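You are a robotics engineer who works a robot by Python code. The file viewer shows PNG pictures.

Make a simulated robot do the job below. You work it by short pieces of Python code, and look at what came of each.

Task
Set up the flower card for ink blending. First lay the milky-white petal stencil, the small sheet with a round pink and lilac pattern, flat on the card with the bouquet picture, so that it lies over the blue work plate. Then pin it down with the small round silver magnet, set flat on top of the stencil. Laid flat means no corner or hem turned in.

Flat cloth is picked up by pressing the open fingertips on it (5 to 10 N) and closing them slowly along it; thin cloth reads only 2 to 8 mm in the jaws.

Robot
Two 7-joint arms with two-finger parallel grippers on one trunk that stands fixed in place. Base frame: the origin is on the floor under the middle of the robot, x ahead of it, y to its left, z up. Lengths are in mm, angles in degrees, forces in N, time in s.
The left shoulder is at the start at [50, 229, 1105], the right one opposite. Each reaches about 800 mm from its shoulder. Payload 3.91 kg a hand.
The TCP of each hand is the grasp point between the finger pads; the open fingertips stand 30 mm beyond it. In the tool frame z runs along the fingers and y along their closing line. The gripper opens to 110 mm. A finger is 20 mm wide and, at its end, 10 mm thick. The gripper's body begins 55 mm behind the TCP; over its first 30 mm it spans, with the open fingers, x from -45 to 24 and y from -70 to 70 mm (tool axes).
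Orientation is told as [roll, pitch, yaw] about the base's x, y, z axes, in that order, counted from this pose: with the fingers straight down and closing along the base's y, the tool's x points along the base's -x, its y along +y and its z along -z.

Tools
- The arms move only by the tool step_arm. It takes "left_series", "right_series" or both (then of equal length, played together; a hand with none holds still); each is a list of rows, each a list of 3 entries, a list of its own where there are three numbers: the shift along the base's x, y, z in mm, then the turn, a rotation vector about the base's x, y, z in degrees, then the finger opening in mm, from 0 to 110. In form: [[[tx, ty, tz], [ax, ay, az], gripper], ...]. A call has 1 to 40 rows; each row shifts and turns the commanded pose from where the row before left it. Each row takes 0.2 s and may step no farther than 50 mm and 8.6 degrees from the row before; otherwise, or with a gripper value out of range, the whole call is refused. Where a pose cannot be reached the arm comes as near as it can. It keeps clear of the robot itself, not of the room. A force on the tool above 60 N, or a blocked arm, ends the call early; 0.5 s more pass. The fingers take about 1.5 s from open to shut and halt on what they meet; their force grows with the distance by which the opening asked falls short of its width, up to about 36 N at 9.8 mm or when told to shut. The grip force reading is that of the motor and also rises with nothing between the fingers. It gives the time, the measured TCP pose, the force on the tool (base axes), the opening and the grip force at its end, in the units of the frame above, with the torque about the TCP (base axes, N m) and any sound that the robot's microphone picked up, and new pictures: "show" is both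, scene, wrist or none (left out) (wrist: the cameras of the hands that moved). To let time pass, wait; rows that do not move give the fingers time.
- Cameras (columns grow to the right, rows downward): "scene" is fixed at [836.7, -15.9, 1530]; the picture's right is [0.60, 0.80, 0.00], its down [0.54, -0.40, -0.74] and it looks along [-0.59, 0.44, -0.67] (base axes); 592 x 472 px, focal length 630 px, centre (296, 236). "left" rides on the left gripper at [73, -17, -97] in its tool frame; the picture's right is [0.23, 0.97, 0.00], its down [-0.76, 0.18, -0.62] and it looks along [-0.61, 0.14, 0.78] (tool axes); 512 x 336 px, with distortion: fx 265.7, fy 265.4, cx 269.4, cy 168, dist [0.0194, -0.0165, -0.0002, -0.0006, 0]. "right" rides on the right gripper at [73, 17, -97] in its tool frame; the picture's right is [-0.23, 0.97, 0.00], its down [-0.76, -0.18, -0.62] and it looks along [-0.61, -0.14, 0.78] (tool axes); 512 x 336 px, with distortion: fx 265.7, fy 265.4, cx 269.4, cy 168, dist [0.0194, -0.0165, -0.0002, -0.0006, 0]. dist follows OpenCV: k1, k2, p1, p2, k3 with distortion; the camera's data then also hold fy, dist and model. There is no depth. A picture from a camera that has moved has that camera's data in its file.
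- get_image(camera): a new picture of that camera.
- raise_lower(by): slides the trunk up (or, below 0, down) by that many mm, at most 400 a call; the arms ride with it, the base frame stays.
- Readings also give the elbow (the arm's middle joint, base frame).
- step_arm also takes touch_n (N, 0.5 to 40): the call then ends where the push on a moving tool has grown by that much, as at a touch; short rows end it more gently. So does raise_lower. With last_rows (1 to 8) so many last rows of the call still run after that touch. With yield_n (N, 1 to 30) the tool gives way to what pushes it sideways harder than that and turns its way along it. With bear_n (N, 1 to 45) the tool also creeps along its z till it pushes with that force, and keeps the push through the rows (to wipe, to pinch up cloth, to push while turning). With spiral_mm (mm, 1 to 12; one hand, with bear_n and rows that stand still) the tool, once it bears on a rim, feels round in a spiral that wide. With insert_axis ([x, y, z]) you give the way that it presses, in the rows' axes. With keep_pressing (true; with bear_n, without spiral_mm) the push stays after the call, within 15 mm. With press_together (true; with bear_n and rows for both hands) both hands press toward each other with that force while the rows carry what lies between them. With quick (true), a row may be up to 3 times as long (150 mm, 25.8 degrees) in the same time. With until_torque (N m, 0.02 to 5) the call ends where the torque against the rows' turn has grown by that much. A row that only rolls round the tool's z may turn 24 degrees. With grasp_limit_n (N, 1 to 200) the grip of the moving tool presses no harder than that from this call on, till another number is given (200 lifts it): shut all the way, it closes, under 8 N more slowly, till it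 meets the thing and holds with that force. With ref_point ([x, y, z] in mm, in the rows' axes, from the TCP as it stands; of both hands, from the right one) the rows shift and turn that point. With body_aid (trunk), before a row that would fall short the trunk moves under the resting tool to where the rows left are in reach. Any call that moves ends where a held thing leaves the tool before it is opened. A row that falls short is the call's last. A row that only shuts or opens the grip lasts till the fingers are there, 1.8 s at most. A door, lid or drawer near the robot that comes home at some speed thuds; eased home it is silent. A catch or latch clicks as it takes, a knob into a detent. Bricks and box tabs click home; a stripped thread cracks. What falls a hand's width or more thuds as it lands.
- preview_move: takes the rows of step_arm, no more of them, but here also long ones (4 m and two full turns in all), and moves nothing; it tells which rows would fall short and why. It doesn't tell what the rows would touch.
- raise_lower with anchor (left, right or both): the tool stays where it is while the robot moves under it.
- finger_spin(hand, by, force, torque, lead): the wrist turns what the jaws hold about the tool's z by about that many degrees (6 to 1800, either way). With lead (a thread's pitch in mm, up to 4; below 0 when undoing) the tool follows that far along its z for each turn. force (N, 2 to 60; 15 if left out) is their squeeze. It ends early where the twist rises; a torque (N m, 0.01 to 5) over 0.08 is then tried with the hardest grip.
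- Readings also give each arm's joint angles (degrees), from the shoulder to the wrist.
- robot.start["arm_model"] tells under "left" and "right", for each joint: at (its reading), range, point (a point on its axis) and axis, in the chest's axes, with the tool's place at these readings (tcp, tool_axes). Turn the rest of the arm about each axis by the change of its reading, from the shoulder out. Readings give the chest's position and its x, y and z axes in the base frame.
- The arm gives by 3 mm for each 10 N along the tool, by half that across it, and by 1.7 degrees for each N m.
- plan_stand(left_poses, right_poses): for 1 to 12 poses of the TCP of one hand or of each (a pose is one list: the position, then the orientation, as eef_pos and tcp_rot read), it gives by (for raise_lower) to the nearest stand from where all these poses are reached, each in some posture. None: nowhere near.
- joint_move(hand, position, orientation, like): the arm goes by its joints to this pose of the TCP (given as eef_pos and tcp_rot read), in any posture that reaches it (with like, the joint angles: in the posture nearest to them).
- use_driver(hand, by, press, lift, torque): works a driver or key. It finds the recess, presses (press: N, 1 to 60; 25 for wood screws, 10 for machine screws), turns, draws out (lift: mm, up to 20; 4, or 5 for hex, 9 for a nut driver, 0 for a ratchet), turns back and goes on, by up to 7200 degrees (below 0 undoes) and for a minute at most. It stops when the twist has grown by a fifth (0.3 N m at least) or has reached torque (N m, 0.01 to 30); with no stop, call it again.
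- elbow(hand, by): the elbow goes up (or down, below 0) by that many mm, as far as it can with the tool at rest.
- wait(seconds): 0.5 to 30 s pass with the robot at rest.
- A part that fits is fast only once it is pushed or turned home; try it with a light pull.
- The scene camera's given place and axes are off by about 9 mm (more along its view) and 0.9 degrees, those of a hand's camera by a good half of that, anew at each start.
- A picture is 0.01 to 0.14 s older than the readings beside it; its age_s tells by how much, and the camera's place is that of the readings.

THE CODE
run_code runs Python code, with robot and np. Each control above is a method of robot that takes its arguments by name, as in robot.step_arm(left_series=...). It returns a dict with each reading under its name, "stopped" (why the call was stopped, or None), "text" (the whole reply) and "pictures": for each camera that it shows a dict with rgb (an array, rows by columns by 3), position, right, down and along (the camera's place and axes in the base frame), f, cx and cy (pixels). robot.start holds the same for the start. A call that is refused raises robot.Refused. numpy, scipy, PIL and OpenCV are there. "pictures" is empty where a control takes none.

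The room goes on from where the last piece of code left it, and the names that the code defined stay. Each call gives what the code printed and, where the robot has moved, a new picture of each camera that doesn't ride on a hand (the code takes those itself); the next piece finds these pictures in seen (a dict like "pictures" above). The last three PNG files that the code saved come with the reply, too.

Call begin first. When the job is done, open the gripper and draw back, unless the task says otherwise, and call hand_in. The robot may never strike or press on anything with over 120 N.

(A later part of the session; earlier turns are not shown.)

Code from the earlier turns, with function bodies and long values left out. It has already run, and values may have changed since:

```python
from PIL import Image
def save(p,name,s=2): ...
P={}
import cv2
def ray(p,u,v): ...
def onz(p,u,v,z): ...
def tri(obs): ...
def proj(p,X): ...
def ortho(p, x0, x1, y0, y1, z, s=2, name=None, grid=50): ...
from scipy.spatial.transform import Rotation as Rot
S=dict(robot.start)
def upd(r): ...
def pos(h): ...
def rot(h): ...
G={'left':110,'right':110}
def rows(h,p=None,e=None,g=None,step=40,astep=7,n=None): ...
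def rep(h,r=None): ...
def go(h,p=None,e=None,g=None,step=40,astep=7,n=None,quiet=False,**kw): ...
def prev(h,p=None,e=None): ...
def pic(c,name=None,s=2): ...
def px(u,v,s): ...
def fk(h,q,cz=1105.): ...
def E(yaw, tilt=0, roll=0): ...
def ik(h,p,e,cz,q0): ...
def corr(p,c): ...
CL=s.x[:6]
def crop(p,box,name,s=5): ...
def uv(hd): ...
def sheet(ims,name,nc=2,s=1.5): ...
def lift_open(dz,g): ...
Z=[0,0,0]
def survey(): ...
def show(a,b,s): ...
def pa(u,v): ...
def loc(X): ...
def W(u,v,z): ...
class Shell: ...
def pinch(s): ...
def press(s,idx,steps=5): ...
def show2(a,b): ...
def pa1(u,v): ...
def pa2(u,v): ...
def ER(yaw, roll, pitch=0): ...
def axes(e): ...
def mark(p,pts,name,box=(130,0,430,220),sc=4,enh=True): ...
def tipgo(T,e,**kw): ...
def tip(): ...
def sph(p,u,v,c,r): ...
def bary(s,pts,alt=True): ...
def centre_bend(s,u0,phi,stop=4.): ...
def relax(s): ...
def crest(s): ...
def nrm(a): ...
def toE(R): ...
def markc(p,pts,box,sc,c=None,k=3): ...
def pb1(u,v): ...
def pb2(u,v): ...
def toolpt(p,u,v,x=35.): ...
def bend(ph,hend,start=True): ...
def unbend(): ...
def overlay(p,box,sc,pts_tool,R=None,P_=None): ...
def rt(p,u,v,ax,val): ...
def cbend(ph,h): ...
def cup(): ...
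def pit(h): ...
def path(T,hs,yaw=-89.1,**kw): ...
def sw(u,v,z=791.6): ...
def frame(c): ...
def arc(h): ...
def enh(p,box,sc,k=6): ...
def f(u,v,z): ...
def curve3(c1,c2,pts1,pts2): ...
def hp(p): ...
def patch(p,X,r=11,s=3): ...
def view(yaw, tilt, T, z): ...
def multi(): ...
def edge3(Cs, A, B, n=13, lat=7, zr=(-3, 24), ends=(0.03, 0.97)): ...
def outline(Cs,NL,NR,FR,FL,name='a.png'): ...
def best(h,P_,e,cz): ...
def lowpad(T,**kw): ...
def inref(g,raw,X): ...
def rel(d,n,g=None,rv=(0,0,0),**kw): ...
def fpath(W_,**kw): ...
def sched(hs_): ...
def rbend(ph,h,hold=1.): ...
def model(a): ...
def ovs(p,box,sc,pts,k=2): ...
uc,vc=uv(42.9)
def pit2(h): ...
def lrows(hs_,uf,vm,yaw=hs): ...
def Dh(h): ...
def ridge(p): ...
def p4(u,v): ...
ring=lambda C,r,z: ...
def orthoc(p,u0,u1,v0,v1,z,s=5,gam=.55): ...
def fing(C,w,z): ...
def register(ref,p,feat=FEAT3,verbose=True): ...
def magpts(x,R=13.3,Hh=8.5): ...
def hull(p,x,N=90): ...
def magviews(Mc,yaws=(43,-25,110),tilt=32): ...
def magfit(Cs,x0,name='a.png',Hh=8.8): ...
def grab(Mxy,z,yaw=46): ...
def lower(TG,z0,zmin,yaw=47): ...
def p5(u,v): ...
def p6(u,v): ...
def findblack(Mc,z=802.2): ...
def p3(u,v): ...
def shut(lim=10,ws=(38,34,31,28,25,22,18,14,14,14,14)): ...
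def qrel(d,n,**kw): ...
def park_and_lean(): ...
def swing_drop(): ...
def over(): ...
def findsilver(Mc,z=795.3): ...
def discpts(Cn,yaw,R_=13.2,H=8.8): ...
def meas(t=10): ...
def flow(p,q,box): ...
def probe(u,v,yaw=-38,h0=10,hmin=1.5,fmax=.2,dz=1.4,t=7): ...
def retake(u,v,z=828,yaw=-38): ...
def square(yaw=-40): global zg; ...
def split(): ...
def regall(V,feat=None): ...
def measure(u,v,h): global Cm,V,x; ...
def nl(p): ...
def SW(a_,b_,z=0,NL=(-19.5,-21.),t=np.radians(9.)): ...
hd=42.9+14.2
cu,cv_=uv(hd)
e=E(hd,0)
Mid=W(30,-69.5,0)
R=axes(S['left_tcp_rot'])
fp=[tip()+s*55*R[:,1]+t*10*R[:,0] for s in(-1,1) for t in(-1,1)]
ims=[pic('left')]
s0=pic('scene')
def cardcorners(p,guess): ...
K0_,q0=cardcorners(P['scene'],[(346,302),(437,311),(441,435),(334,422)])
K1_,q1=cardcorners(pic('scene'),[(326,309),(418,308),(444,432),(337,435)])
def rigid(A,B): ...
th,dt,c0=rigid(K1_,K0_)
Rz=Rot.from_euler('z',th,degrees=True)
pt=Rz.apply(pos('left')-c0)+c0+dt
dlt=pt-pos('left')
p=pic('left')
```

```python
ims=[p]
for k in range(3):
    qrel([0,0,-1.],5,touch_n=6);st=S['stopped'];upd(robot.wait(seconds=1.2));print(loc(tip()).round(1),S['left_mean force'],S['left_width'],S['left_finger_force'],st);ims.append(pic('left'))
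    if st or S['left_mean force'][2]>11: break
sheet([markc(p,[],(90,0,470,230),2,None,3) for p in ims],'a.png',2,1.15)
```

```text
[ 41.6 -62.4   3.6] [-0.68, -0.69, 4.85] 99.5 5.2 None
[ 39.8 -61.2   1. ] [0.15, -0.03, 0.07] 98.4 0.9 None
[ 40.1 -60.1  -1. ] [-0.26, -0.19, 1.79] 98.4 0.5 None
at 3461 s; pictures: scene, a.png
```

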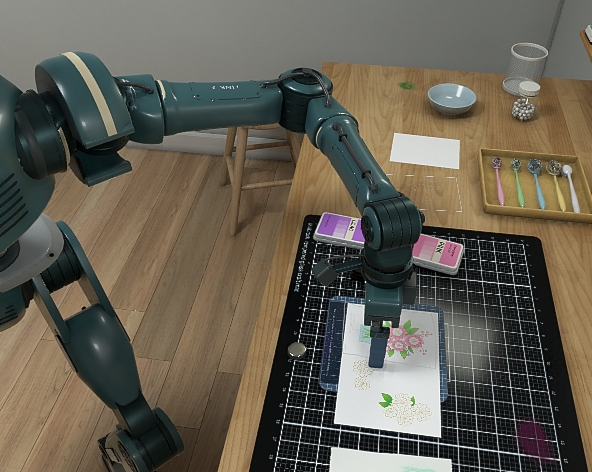

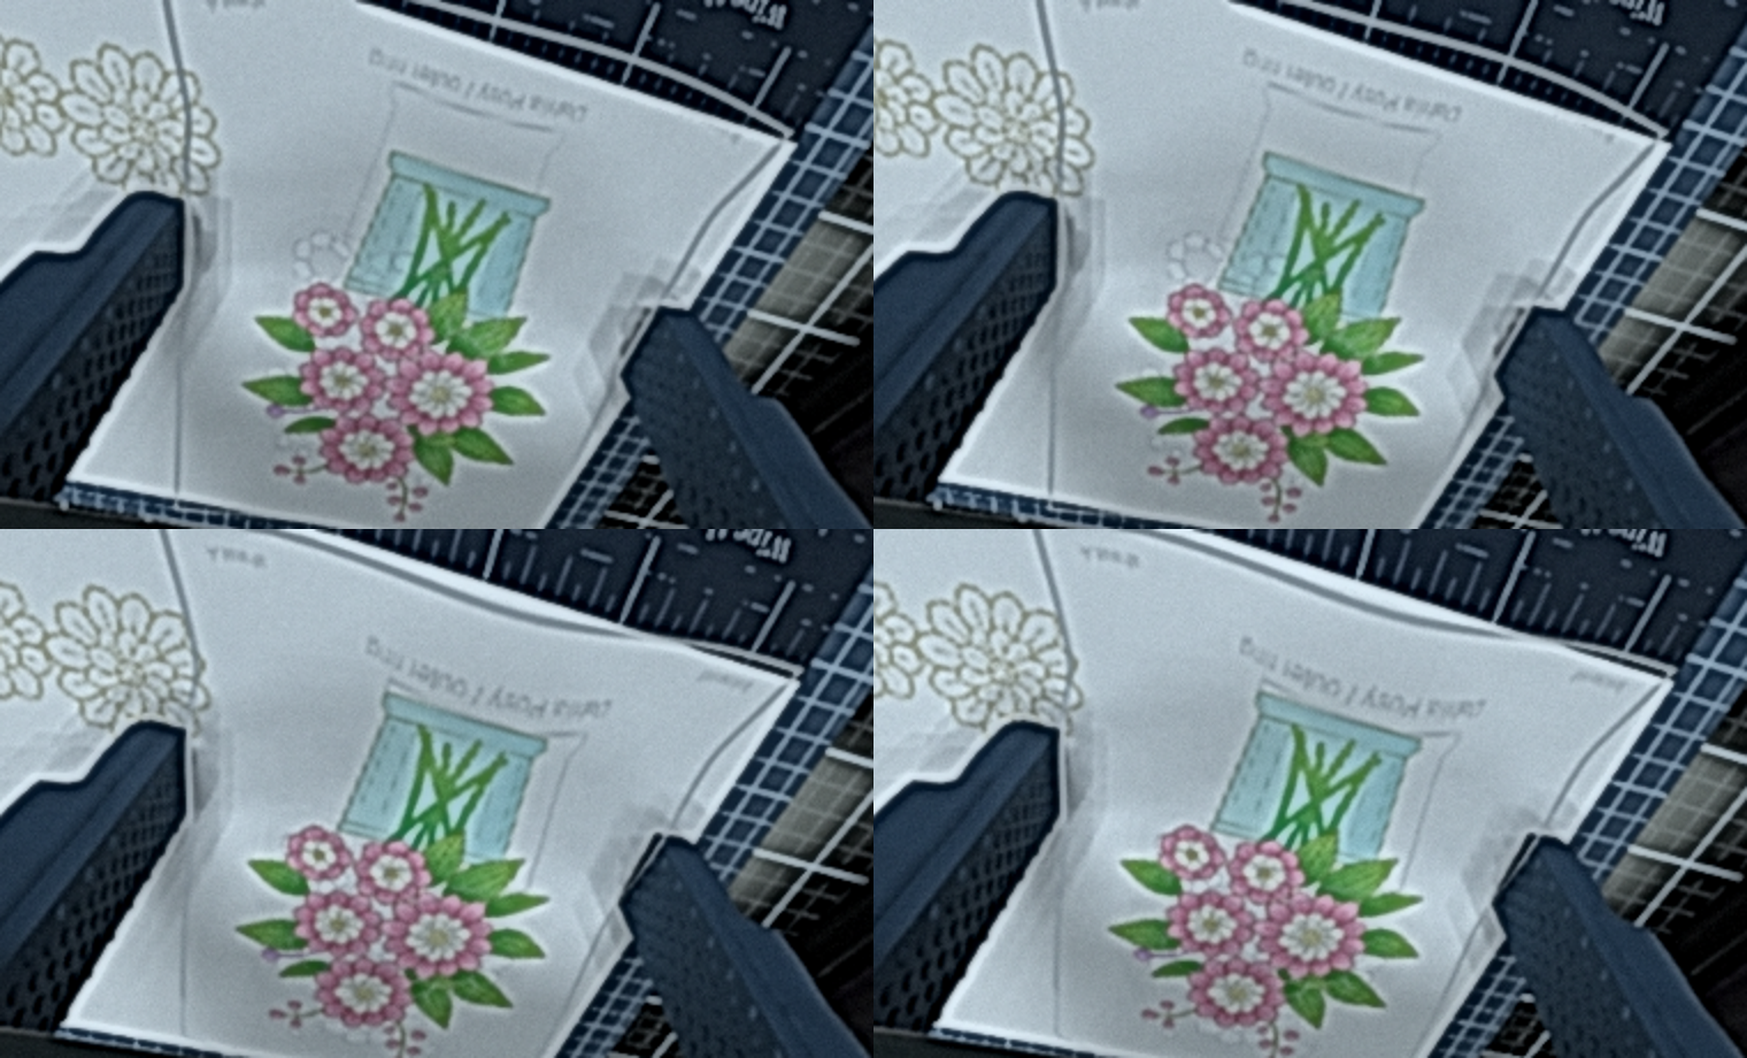

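```python
cu,cv_=uv(46.5);s0=pic('scene')
qrel([0,0,3.5],6);upd(robot.step_arm(left_series=[[list(map(float,3.*cu/6-0.*cv_)),[0,0,-1.5/6],98]]*6));qrel([0,0,-1.5],4,touch_n=2);upd(robot.wait(seconds=.6));a1=pic('left')
upd(robot.step_arm(left_series=[[Z,Z,w] for w in (101,101,101,101,104,104,104,104,107,107,110,110)]));G['left']=110;upd(robot.wait(seconds=1));a2=pic('left')
qrel([0,0,20.],14);qrel([0,0,40.],6);print(flow(s0,pic('scene'),(372,384,436,424)))
sheet([markc(p,[],(90,0,470,230),2,None,3) for p in (a1,a2)],'c.png',2,1.15)
go('left',W(-10,-64,885),E(43,10),g=110,step=12,quiet=True)
Cs=multi()
Image.fromarray(orthoc(corr(Cs[0],CL),-40,160,-145,25,792.5,5,1.3)).save('b.png')
sheet([markc(p,[],(130,0,430,230),2,None,2) for p in Cs],'a.png',2,1.3)
```

```text
[-0.09 -0.01]
at 3491 s; pictures: scene, c.png, b.png, a.png
```

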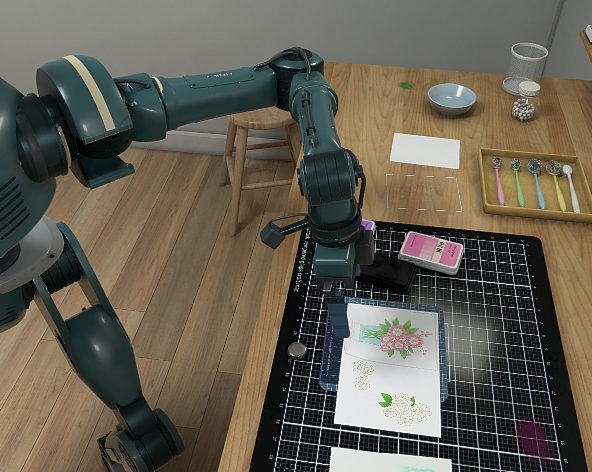

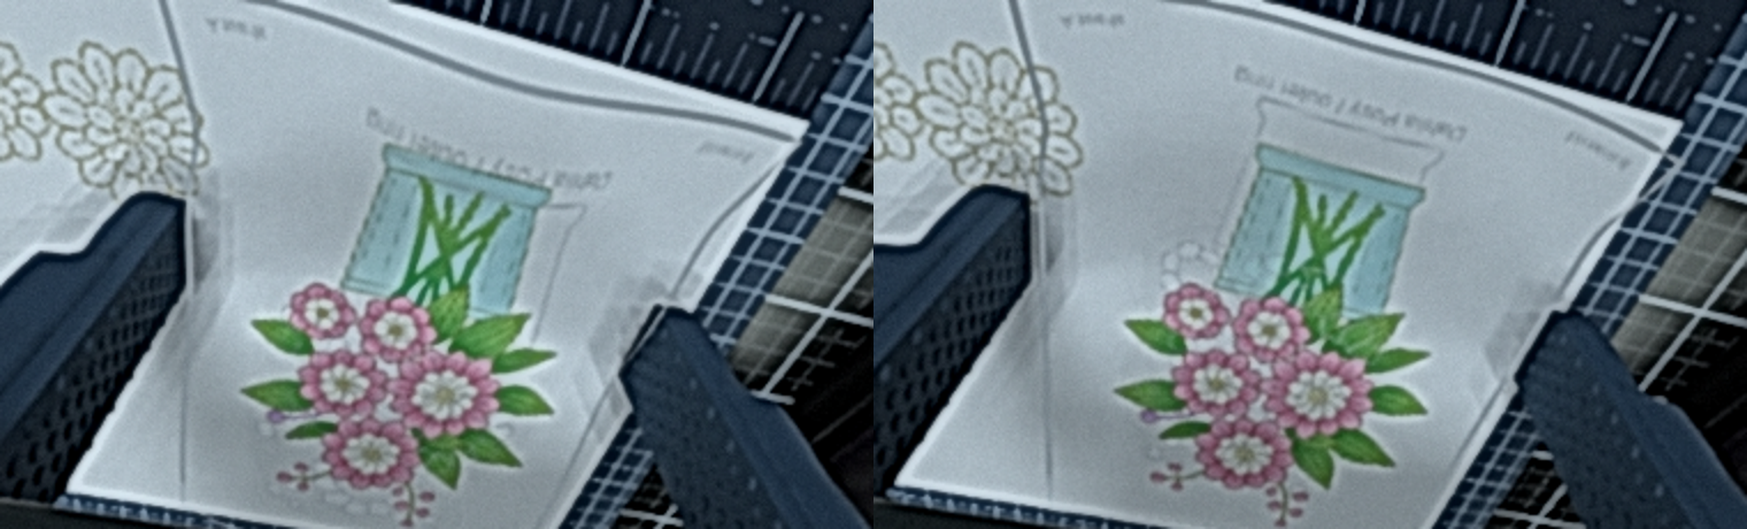

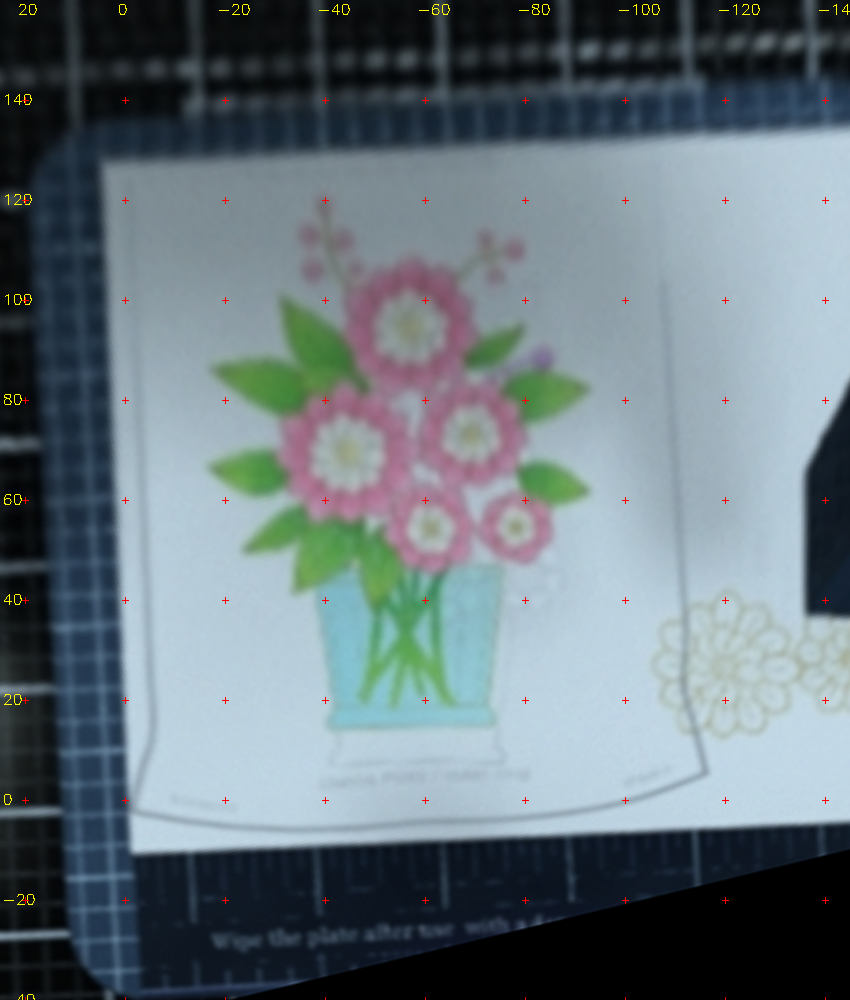

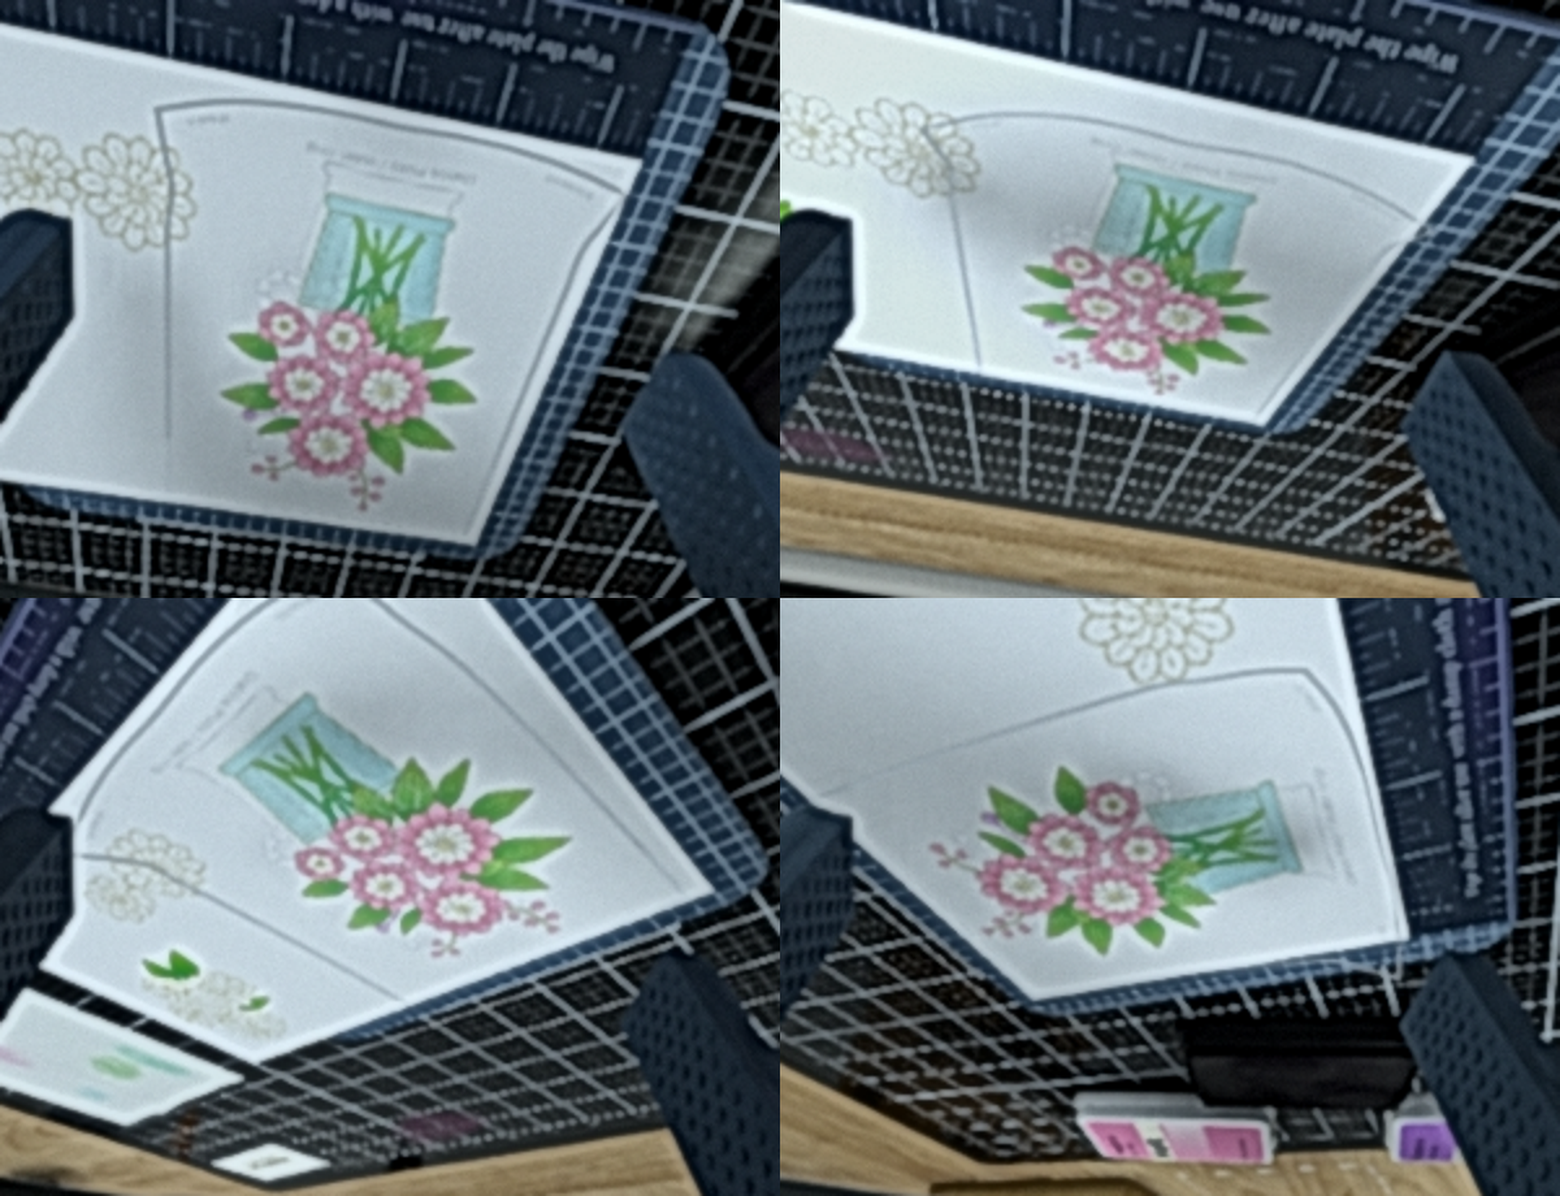

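```python
hd=45.2;cu,cv_=uv(hd);e=E(hd,0);Mid=W(42,-59.3,0)
tipgo(Mid+[0,0,830],e,g=110,step=8,astep=4,quiet=True);tipgo(Mid+[0,0,806],e,step=3,quiet=True);upd(robot.wait(seconds=1))
tipgo(Mid+[0,0,794.8],e,step=.8,touch_n=1.6,quiet=True);upd(robot.wait(seconds=.8));print(loc(tip()));ims=[pic('left')];s0=pic('scene')
upd(robot.step_arm(left_series=[[Z,Z,107],[Z,Z,104],[Z,Z,104],[Z,Z,101],[[0,0,.5],Z,101],[[0,0,.5],Z,101],[[0,0,1],Z,98],[[0,0,1],Z,98],[[0,0,1],Z,98],[Z,Z,98]]));G['left']=98;rep('left');ims.append(pic('left'))
qrel([0,0,16.],14);upd(robot.wait(seconds=.8));rep('left');ims.append(pic('left'));print(flow(s0,pic('scene'),(372,384,436,424)))
sheet([markc(p,[],(90,0,470,230),2,None,3) for p in ims],'a.png',2,1.15)
Image.fromarray(markc(pic('scene'),[],(280,280,470,400),6,None,3)).save('b.png')
```

```text
[ 44.1  -58.37   5.5 ]
left t 3502.3 pos [435.3, 446.7, 832.7] rot [-0.3, 0.1, 45.7] F [-0.1, 0.1, -0.2] T [0.02, 0.01, -0.03] w 97.6 ff 0.0 stop stopped in row 10 (left hand): the held thing left the tool; the commanded pose is now the measured one
left t 3506.2 pos [433.9, 447.5, 847.6] rot [-0.3, 0.0, 45.7] F [0.0, 0.1, 1.0] T [0.0, 0.01, 0.04] w 97.6 ff 0.1 stop None
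[3.04 0.83]
at 3506 s; pictures: scene, a.png, b.png
```

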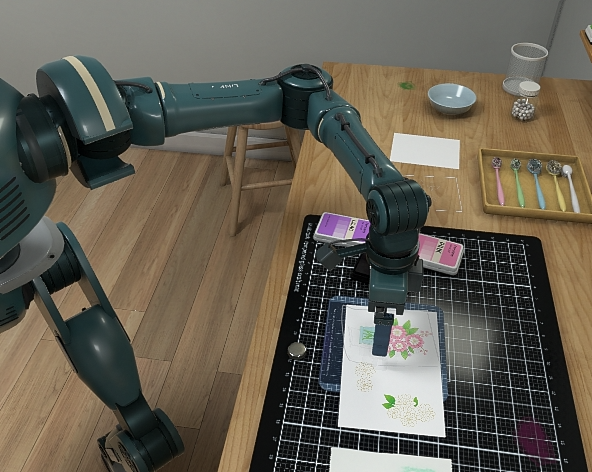

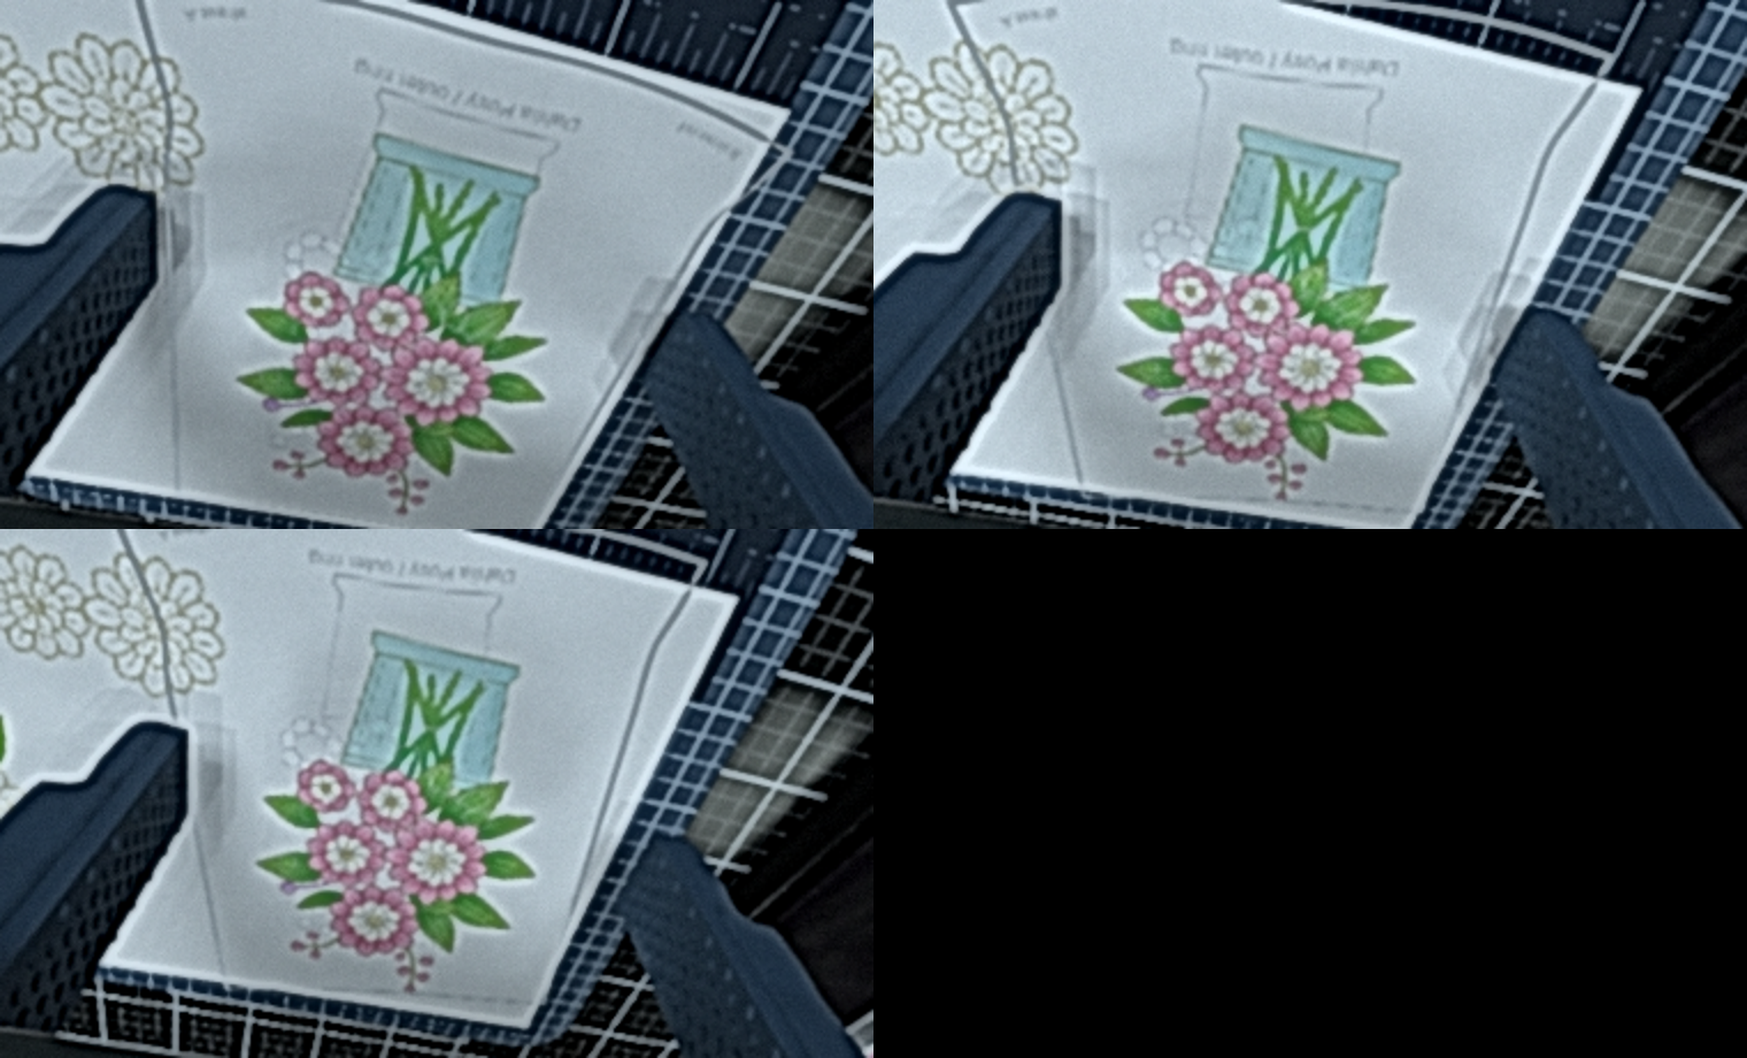

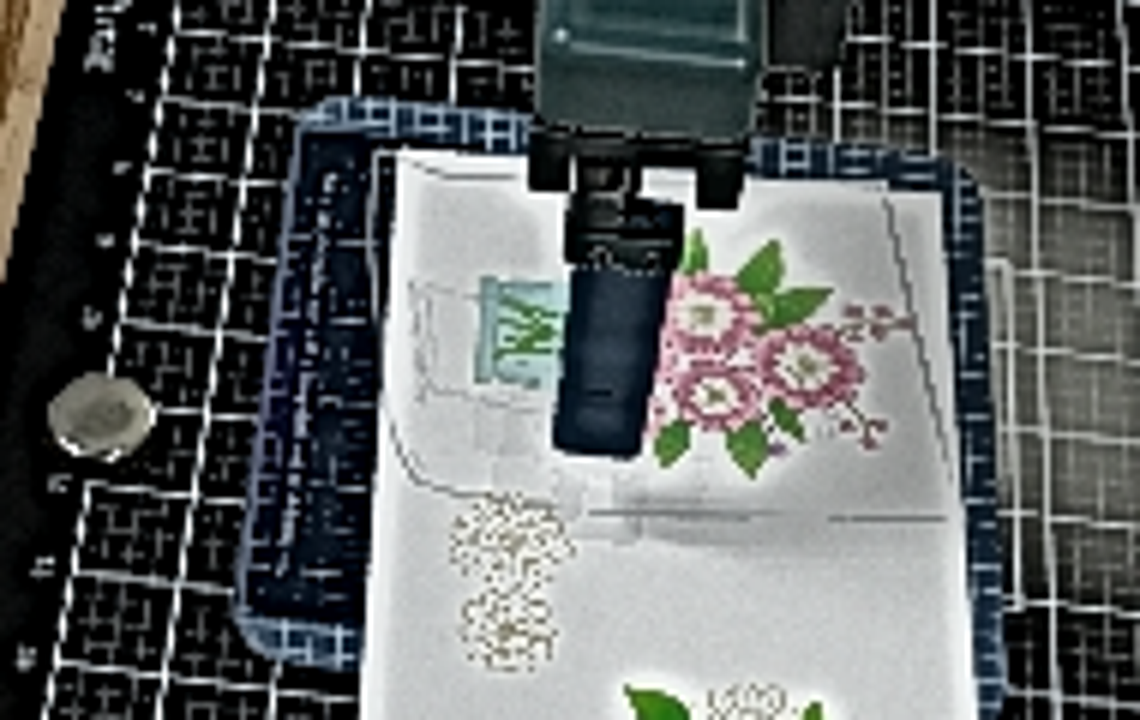

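```python
qrel([0,0,35.],5);go('left',W(-10,-64,885),E(43,10),g=110,step=12,quiet=True)
Cs=multi()
FEAT5=[(-28,-25,790.5),(-26,-50,790.5),(-25,-72,790.5),(-24,-95,790.5),(-22,-120,790.5),(-8,-3,791.3),(128,0,791.3),(88,-24,791.6),(68,-22,791.6),(54,-30,791.6),(98,-36,791.6),(114,-42,791.6),(112,-76,791.6),(86,-88,791.6),(66,-90,791.6),(57,-64,791.6),(72,-47,791.6),(98,-60,791.6),(28,-58,791.6),(30,-124,791.6),(32,-144,791.6)]
FEAT4=FEAT5;Cr=regall(Cs)
Image.fromarray(orthoc(Cr[0],-40,160,-145,25,797,5,1.3)).save('b.png')
```

```text
reg 15 [-1.27 -0.05  0.25 -0.12  0.13  0.08] 0.14 1.32
reg 13 [-0.11 -2.71  0.25 -0.55  0.04  0.13] 0.09 0.7
reg 15 [-2.88  1.13  1.74 -0.23  0.17  0.11] 0.14 0.54
at 3524 s; pictures: scene, b.png
```

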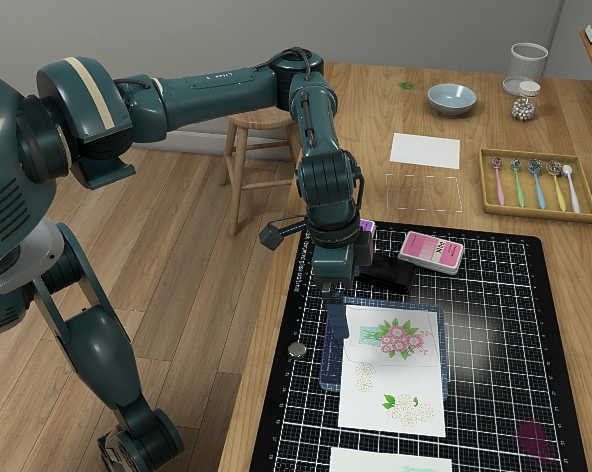

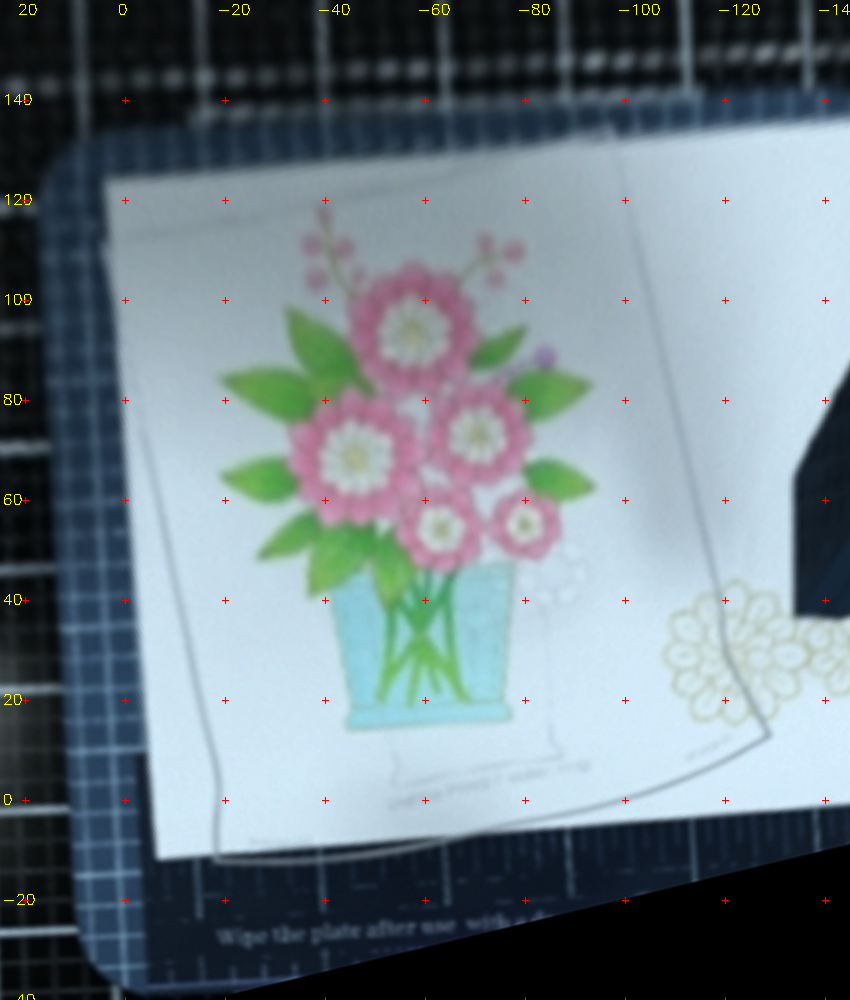

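```python
hd=42.9+12.1;cu,cv_=uv(hd);e=E(hd,0);Mid=W(45.2,-65,0)
tipgo(Mid+[0,0,830],e,g=110,step=8,astep=4,quiet=True);tipgo(Mid+[0,0,806],e,step=3,quiet=True);upd(robot.wait(seconds=1));ims=[pic('left')]
tipgo(Mid+[0,0,797],e,step=.8,touch_n=1.6,quiet=True);upd(robot.step_arm(left_series=[[[0,0,-.25],Z,110]]*36,touch_n=1.5));print(S['stopped'],loc(tip()))
qrel([0,0,.8],3);upd(robot.wait(seconds=.6));ims.append(pic('left'));s0=pic('scene')
upd(robot.step_arm(left_series=[[Z,Z,w] for w in (107,107,104,104,104,100,100,100,100)]));G['left']=100;rep('left');ims.append(pic('left'))
sheet([markc(p,[],(90,0,470,230),2,None,3) for p in ims],'a.png',2,1.15)
```

```text
stopped in row 32 (left hand): the force on the tool changed by as much as was asked; the commanded pose now lies on the row's line, as far along as the tool got [ 45.29 -64.67  -0.2 ]
left t 3542.3 pos [439.0, 446.1, 822.2] rot [0.0, -0.2, 55.3] F [0.7, -0.4, 0.4] T [0.01, 0.0, 0.02] w 100.4 ff 0.8 stop stopped in row 8 (left hand): the held thing left the tool; the commanded pose is now the measured one
at 3542 s; pictures: scene, a.png
```

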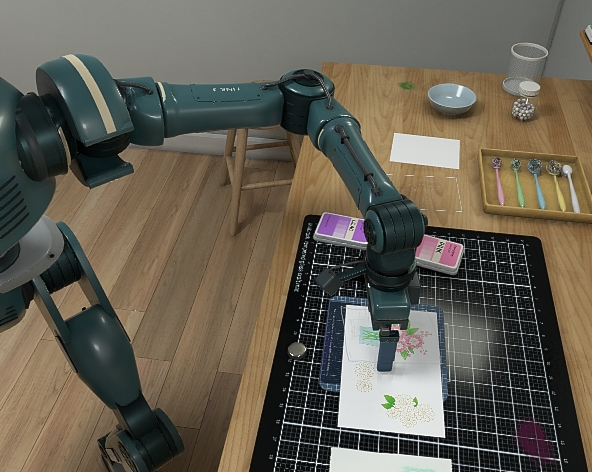

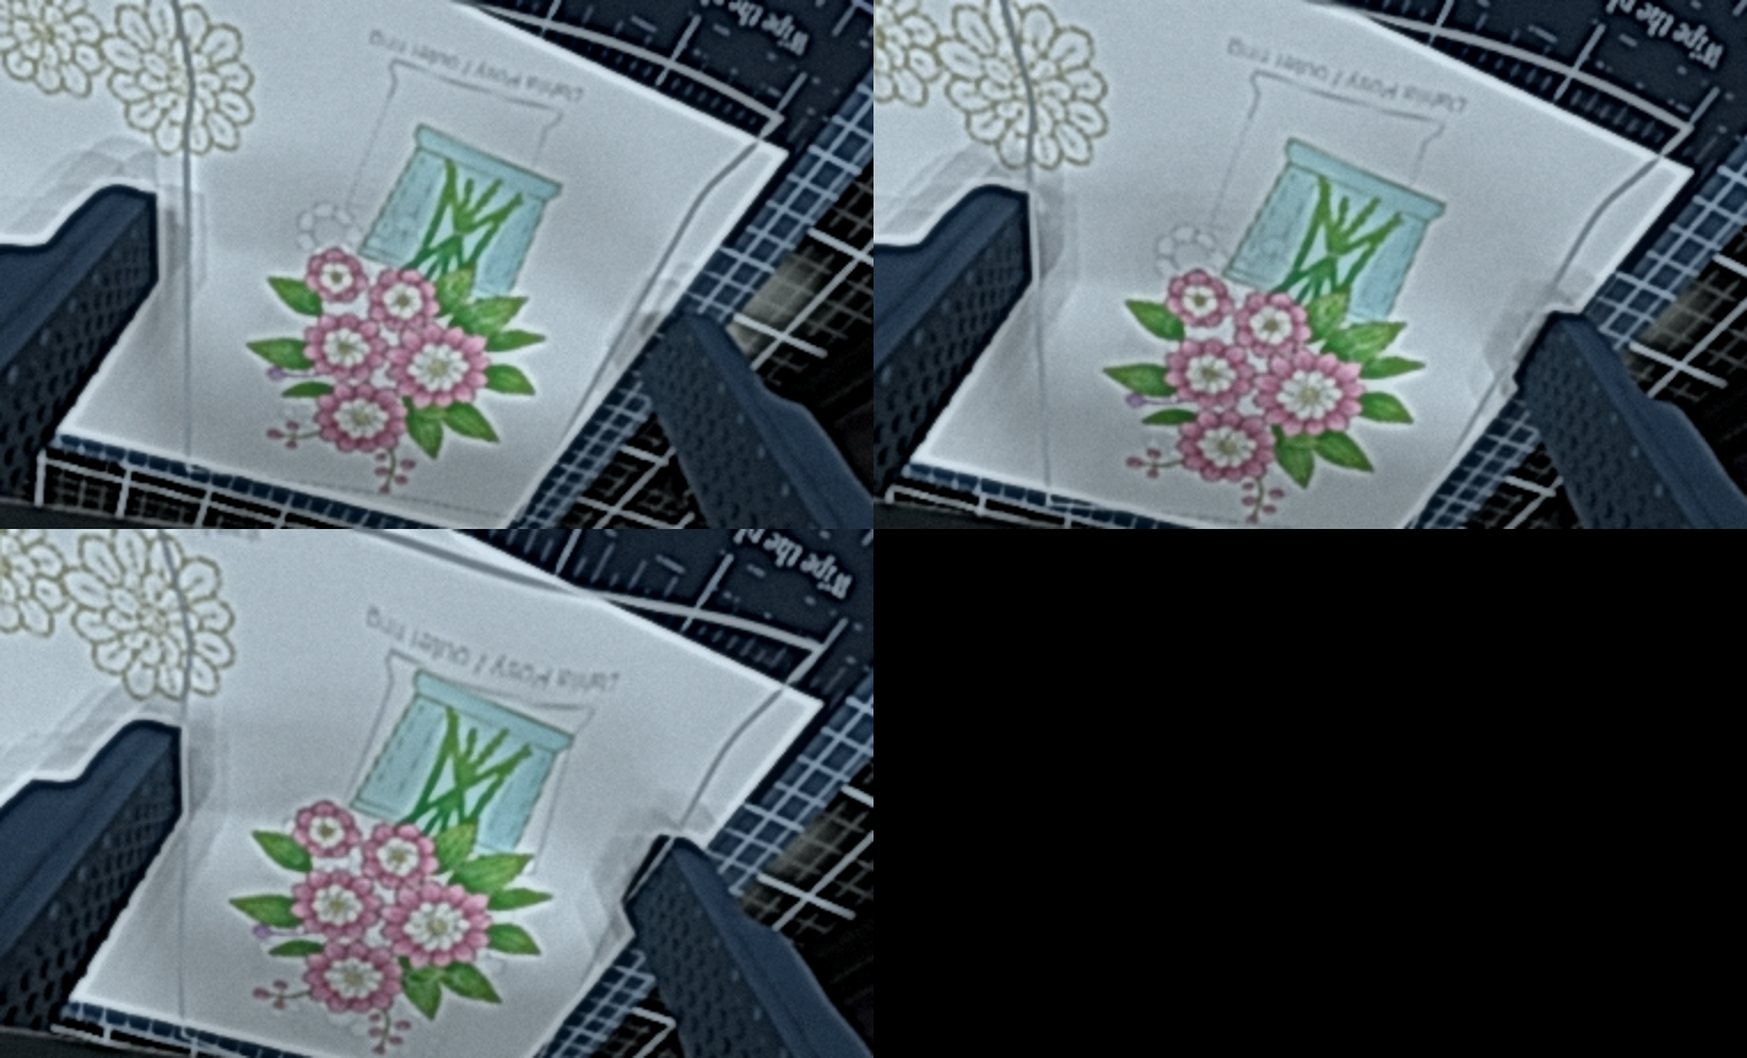

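```python
upd(robot.step_arm(left_series=[[Z,Z,97]]*4));G['left']=97
qrel([0,0,4.],8);qrel([0,0,12.],10);upd(robot.wait(seconds=.6));rep('left');ims=[pic('left')];print(flow(s0,pic('scene'),(372,384,436,424)))
assert S['left_finger_force']>.3
hd=45.9;e=E(hd,0);Tm=W(-48.7,-79.2,0)
tipgo(Tm+[0,0,808],e,step=4,astep=1,quiet=True);upd(robot.wait(seconds=.8));rep('left');ims.append(pic('left'))
sheet([markc(p,[],(90,0,470,230),2,None,3) for p in ims],'a.png',2,1.15)
Image.fromarray(markc(pic('scene'),[],(260,280,450,400),6,None,3)).save('b.png')
```

```text
left t 3548.0 pos [438.0, 445.9, 837.2] rot [0.0, -0.2, 55.3] F [-0.1, -0.4, -0.1] T [0.0, 0.01, 0.01] w 97.2 ff 0.7 stop None
[-0.17 -0.12]
left t 3554.0 pos [379.4, 370.4, 838.0] rot [0.0, 0.0, 46.0] F [0.0, -0.3, -0.6] T [0.05, 0.01, -0.01] w 97.2 ff 0.6 stop None
at 3554 s; pictures: scene, a.png, b.png
```

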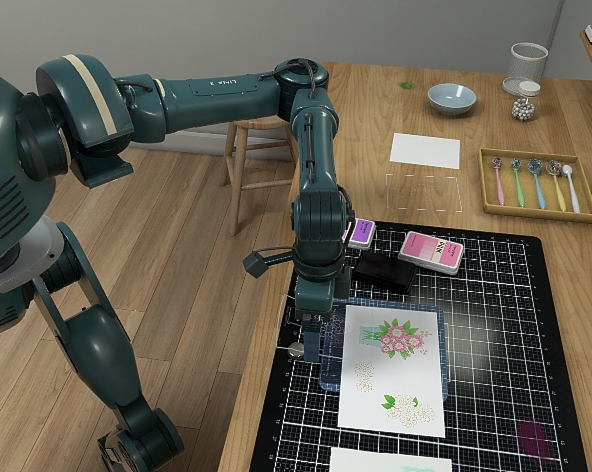

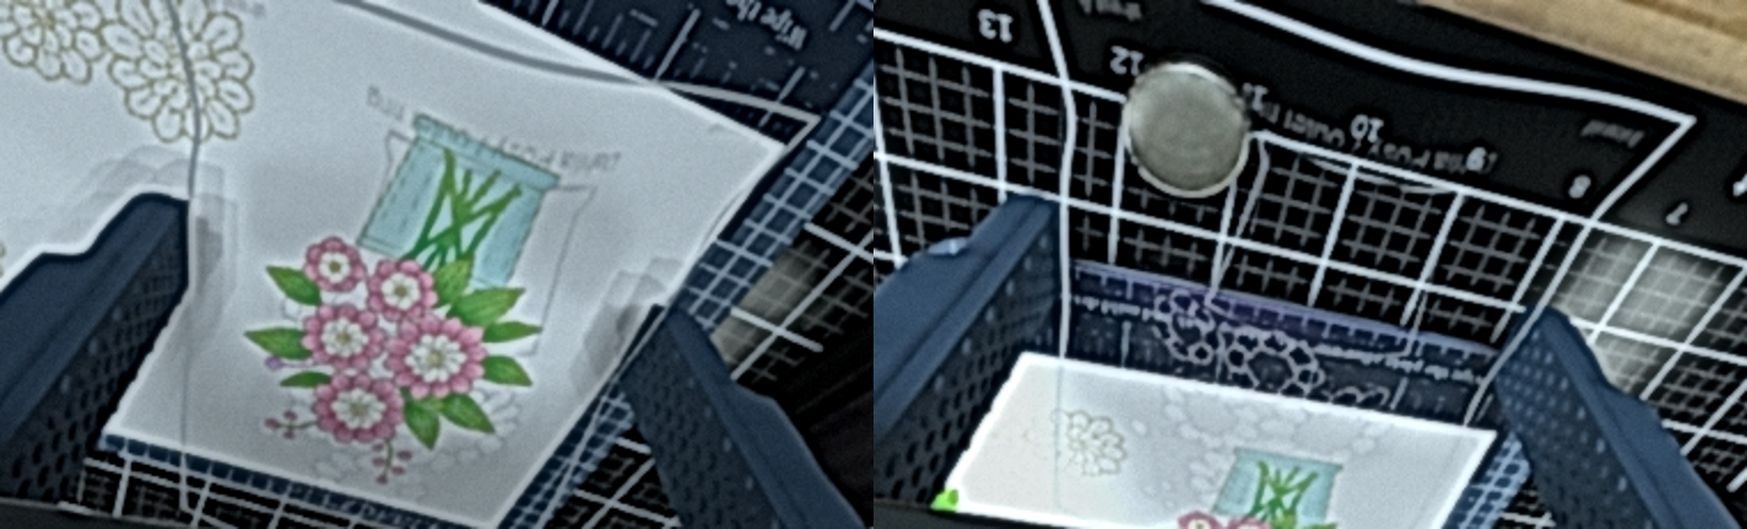

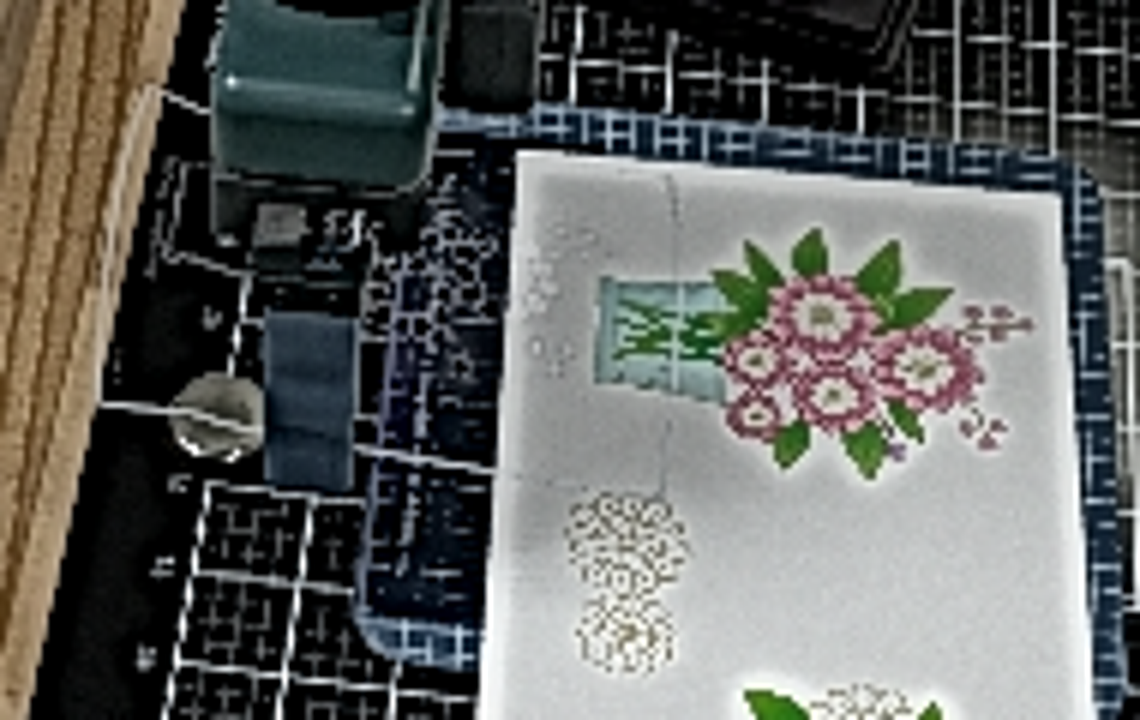

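```python
tipgo(Tm+[0,0,796],e,step=1,touch_n=2,quiet=True);tipgo(Tm+[0,0,792],e,step=.4,touch_n=1.8,quiet=True);upd(robot.wait(seconds=.8));rep('left');ims=[pic('left')]
upd(robot.step_arm(left_series=[[Z,Z,w] for w in (100,100,100,103,103,103,106,106,110,110)]));G['left']=110;upd(robot.wait(seconds=1));rep('left');ims.append(pic('left'))
qrel([0,0,25.],14);qrel([0,0,30.],5)
go('left',W(-72,-82,880),E(45,3),step=8,quiet=True);upd(robot.wait(seconds=1));p=pic('left')
sheet([markc(q,[],(90,0,470,230),2,None,3) for q in ims],'a.png',2,1.15)
Image.fromarray(orthoc(corr(p,CL),-125,60,-160,0,797,5,.8)).save('b.png')
```

```text
left t 3560.3 pos [379.0, 371.3, 820.9] rot [0.3, 0.0, 45.6] F [0.4, 0.8, 0.4] T [0.0, -0.01, -0.01] w 97.2 ff 0.9 stop None
left t 3563.9 pos [379.0, 371.3, 821.0] rot [0.3, 0.0, 45.6] F [0.0, 0.1, -0.9] T [0.02, 0.0, 0.03] w 110.0 ff 0.0 stop None
at 3570 s; pictures: scene, a.png, b.png
```

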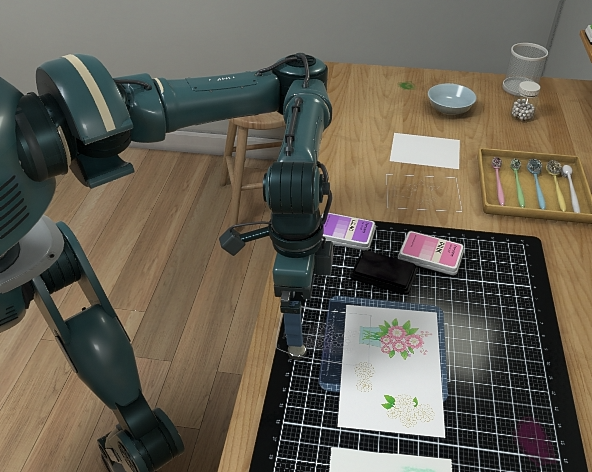

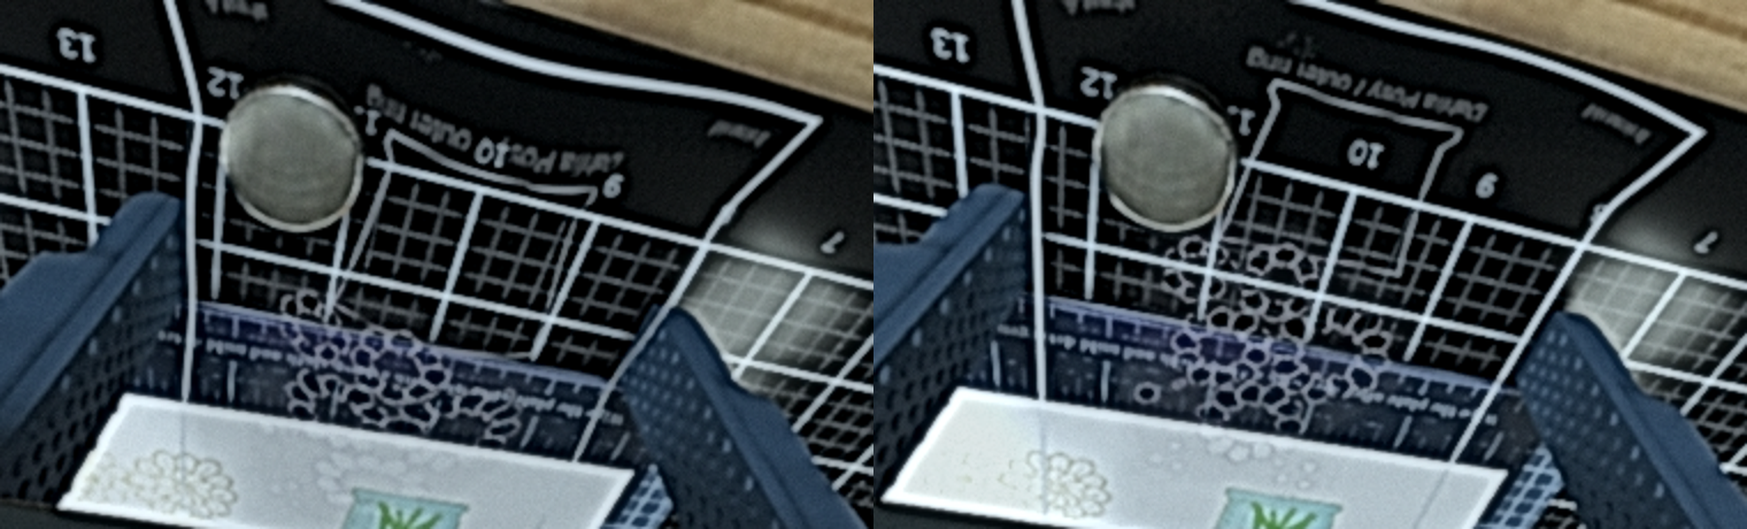

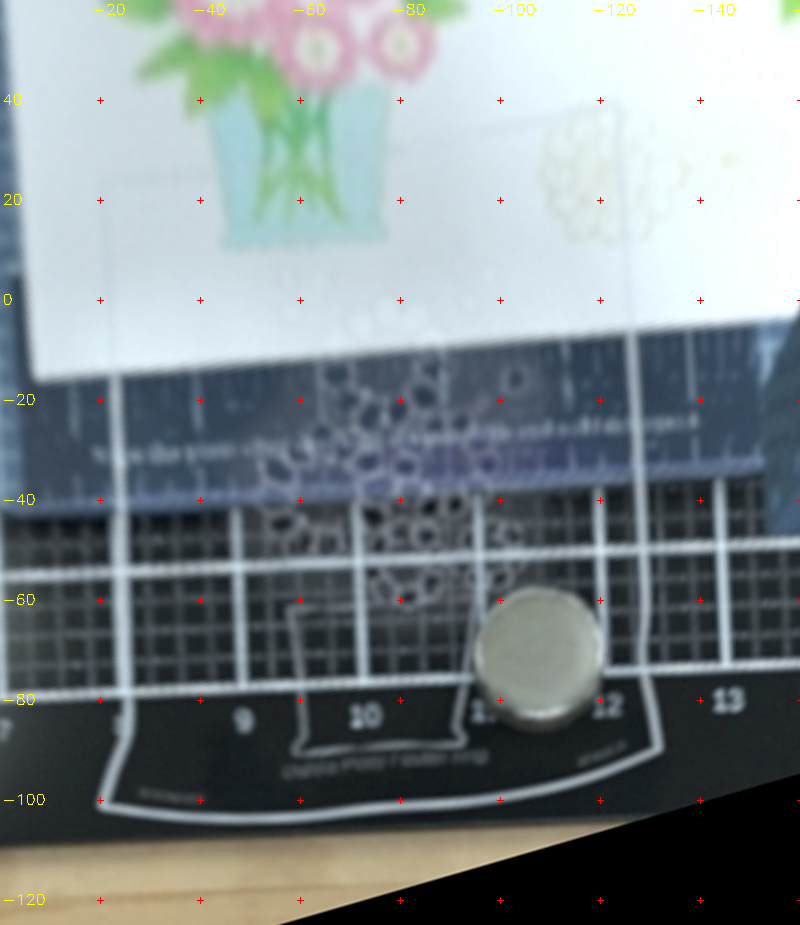

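```python
A_,B_=W(-96,-117,0),W(-27,-108,0);dd=B_-A_;yw=np.degrees(np.arctan2(dd[1],dd[0]))-90;wv=float(round(np.linalg.norm(dd)-12));print(yw,wv)
e=E(yw,0);Mid=(A_+B_)/2
tipgo(Mid+[0,0,850],e,g=wv,step=12,astep=6,quiet=True);tipgo(Mid+[0,0,822],e,step=4,quiet=True);upd(robot.wait(seconds=1));ims=[pic('left')]
for z in (806,798,794.5):
    tipgo(Mid+[0,0,z],e,step=.7,touch_n=3.5,quiet=True);st=S['stopped'];upd(robot.wait(seconds=1.2));print(loc(tip()).round(1),S['left_mean force'],st);ims.append(pic('left'))
    if st: break
sheet([markc(p,[],(110,0,470,220),2,None,2) for p in ims],'a.png',2,1.15)
```

```text
-39.66859202882752 58.0
[ -61.5 -112.    14.3] [-0.03, -0.11, 0.18] None
[ -60.5 -111.5    6.5] [-0.2, 0.01, 0.16] None
[ -61.5 -112.1    1.1] [0.09, 0.01, 1.2] None
at 3590 s; pictures: scene, a.png
```

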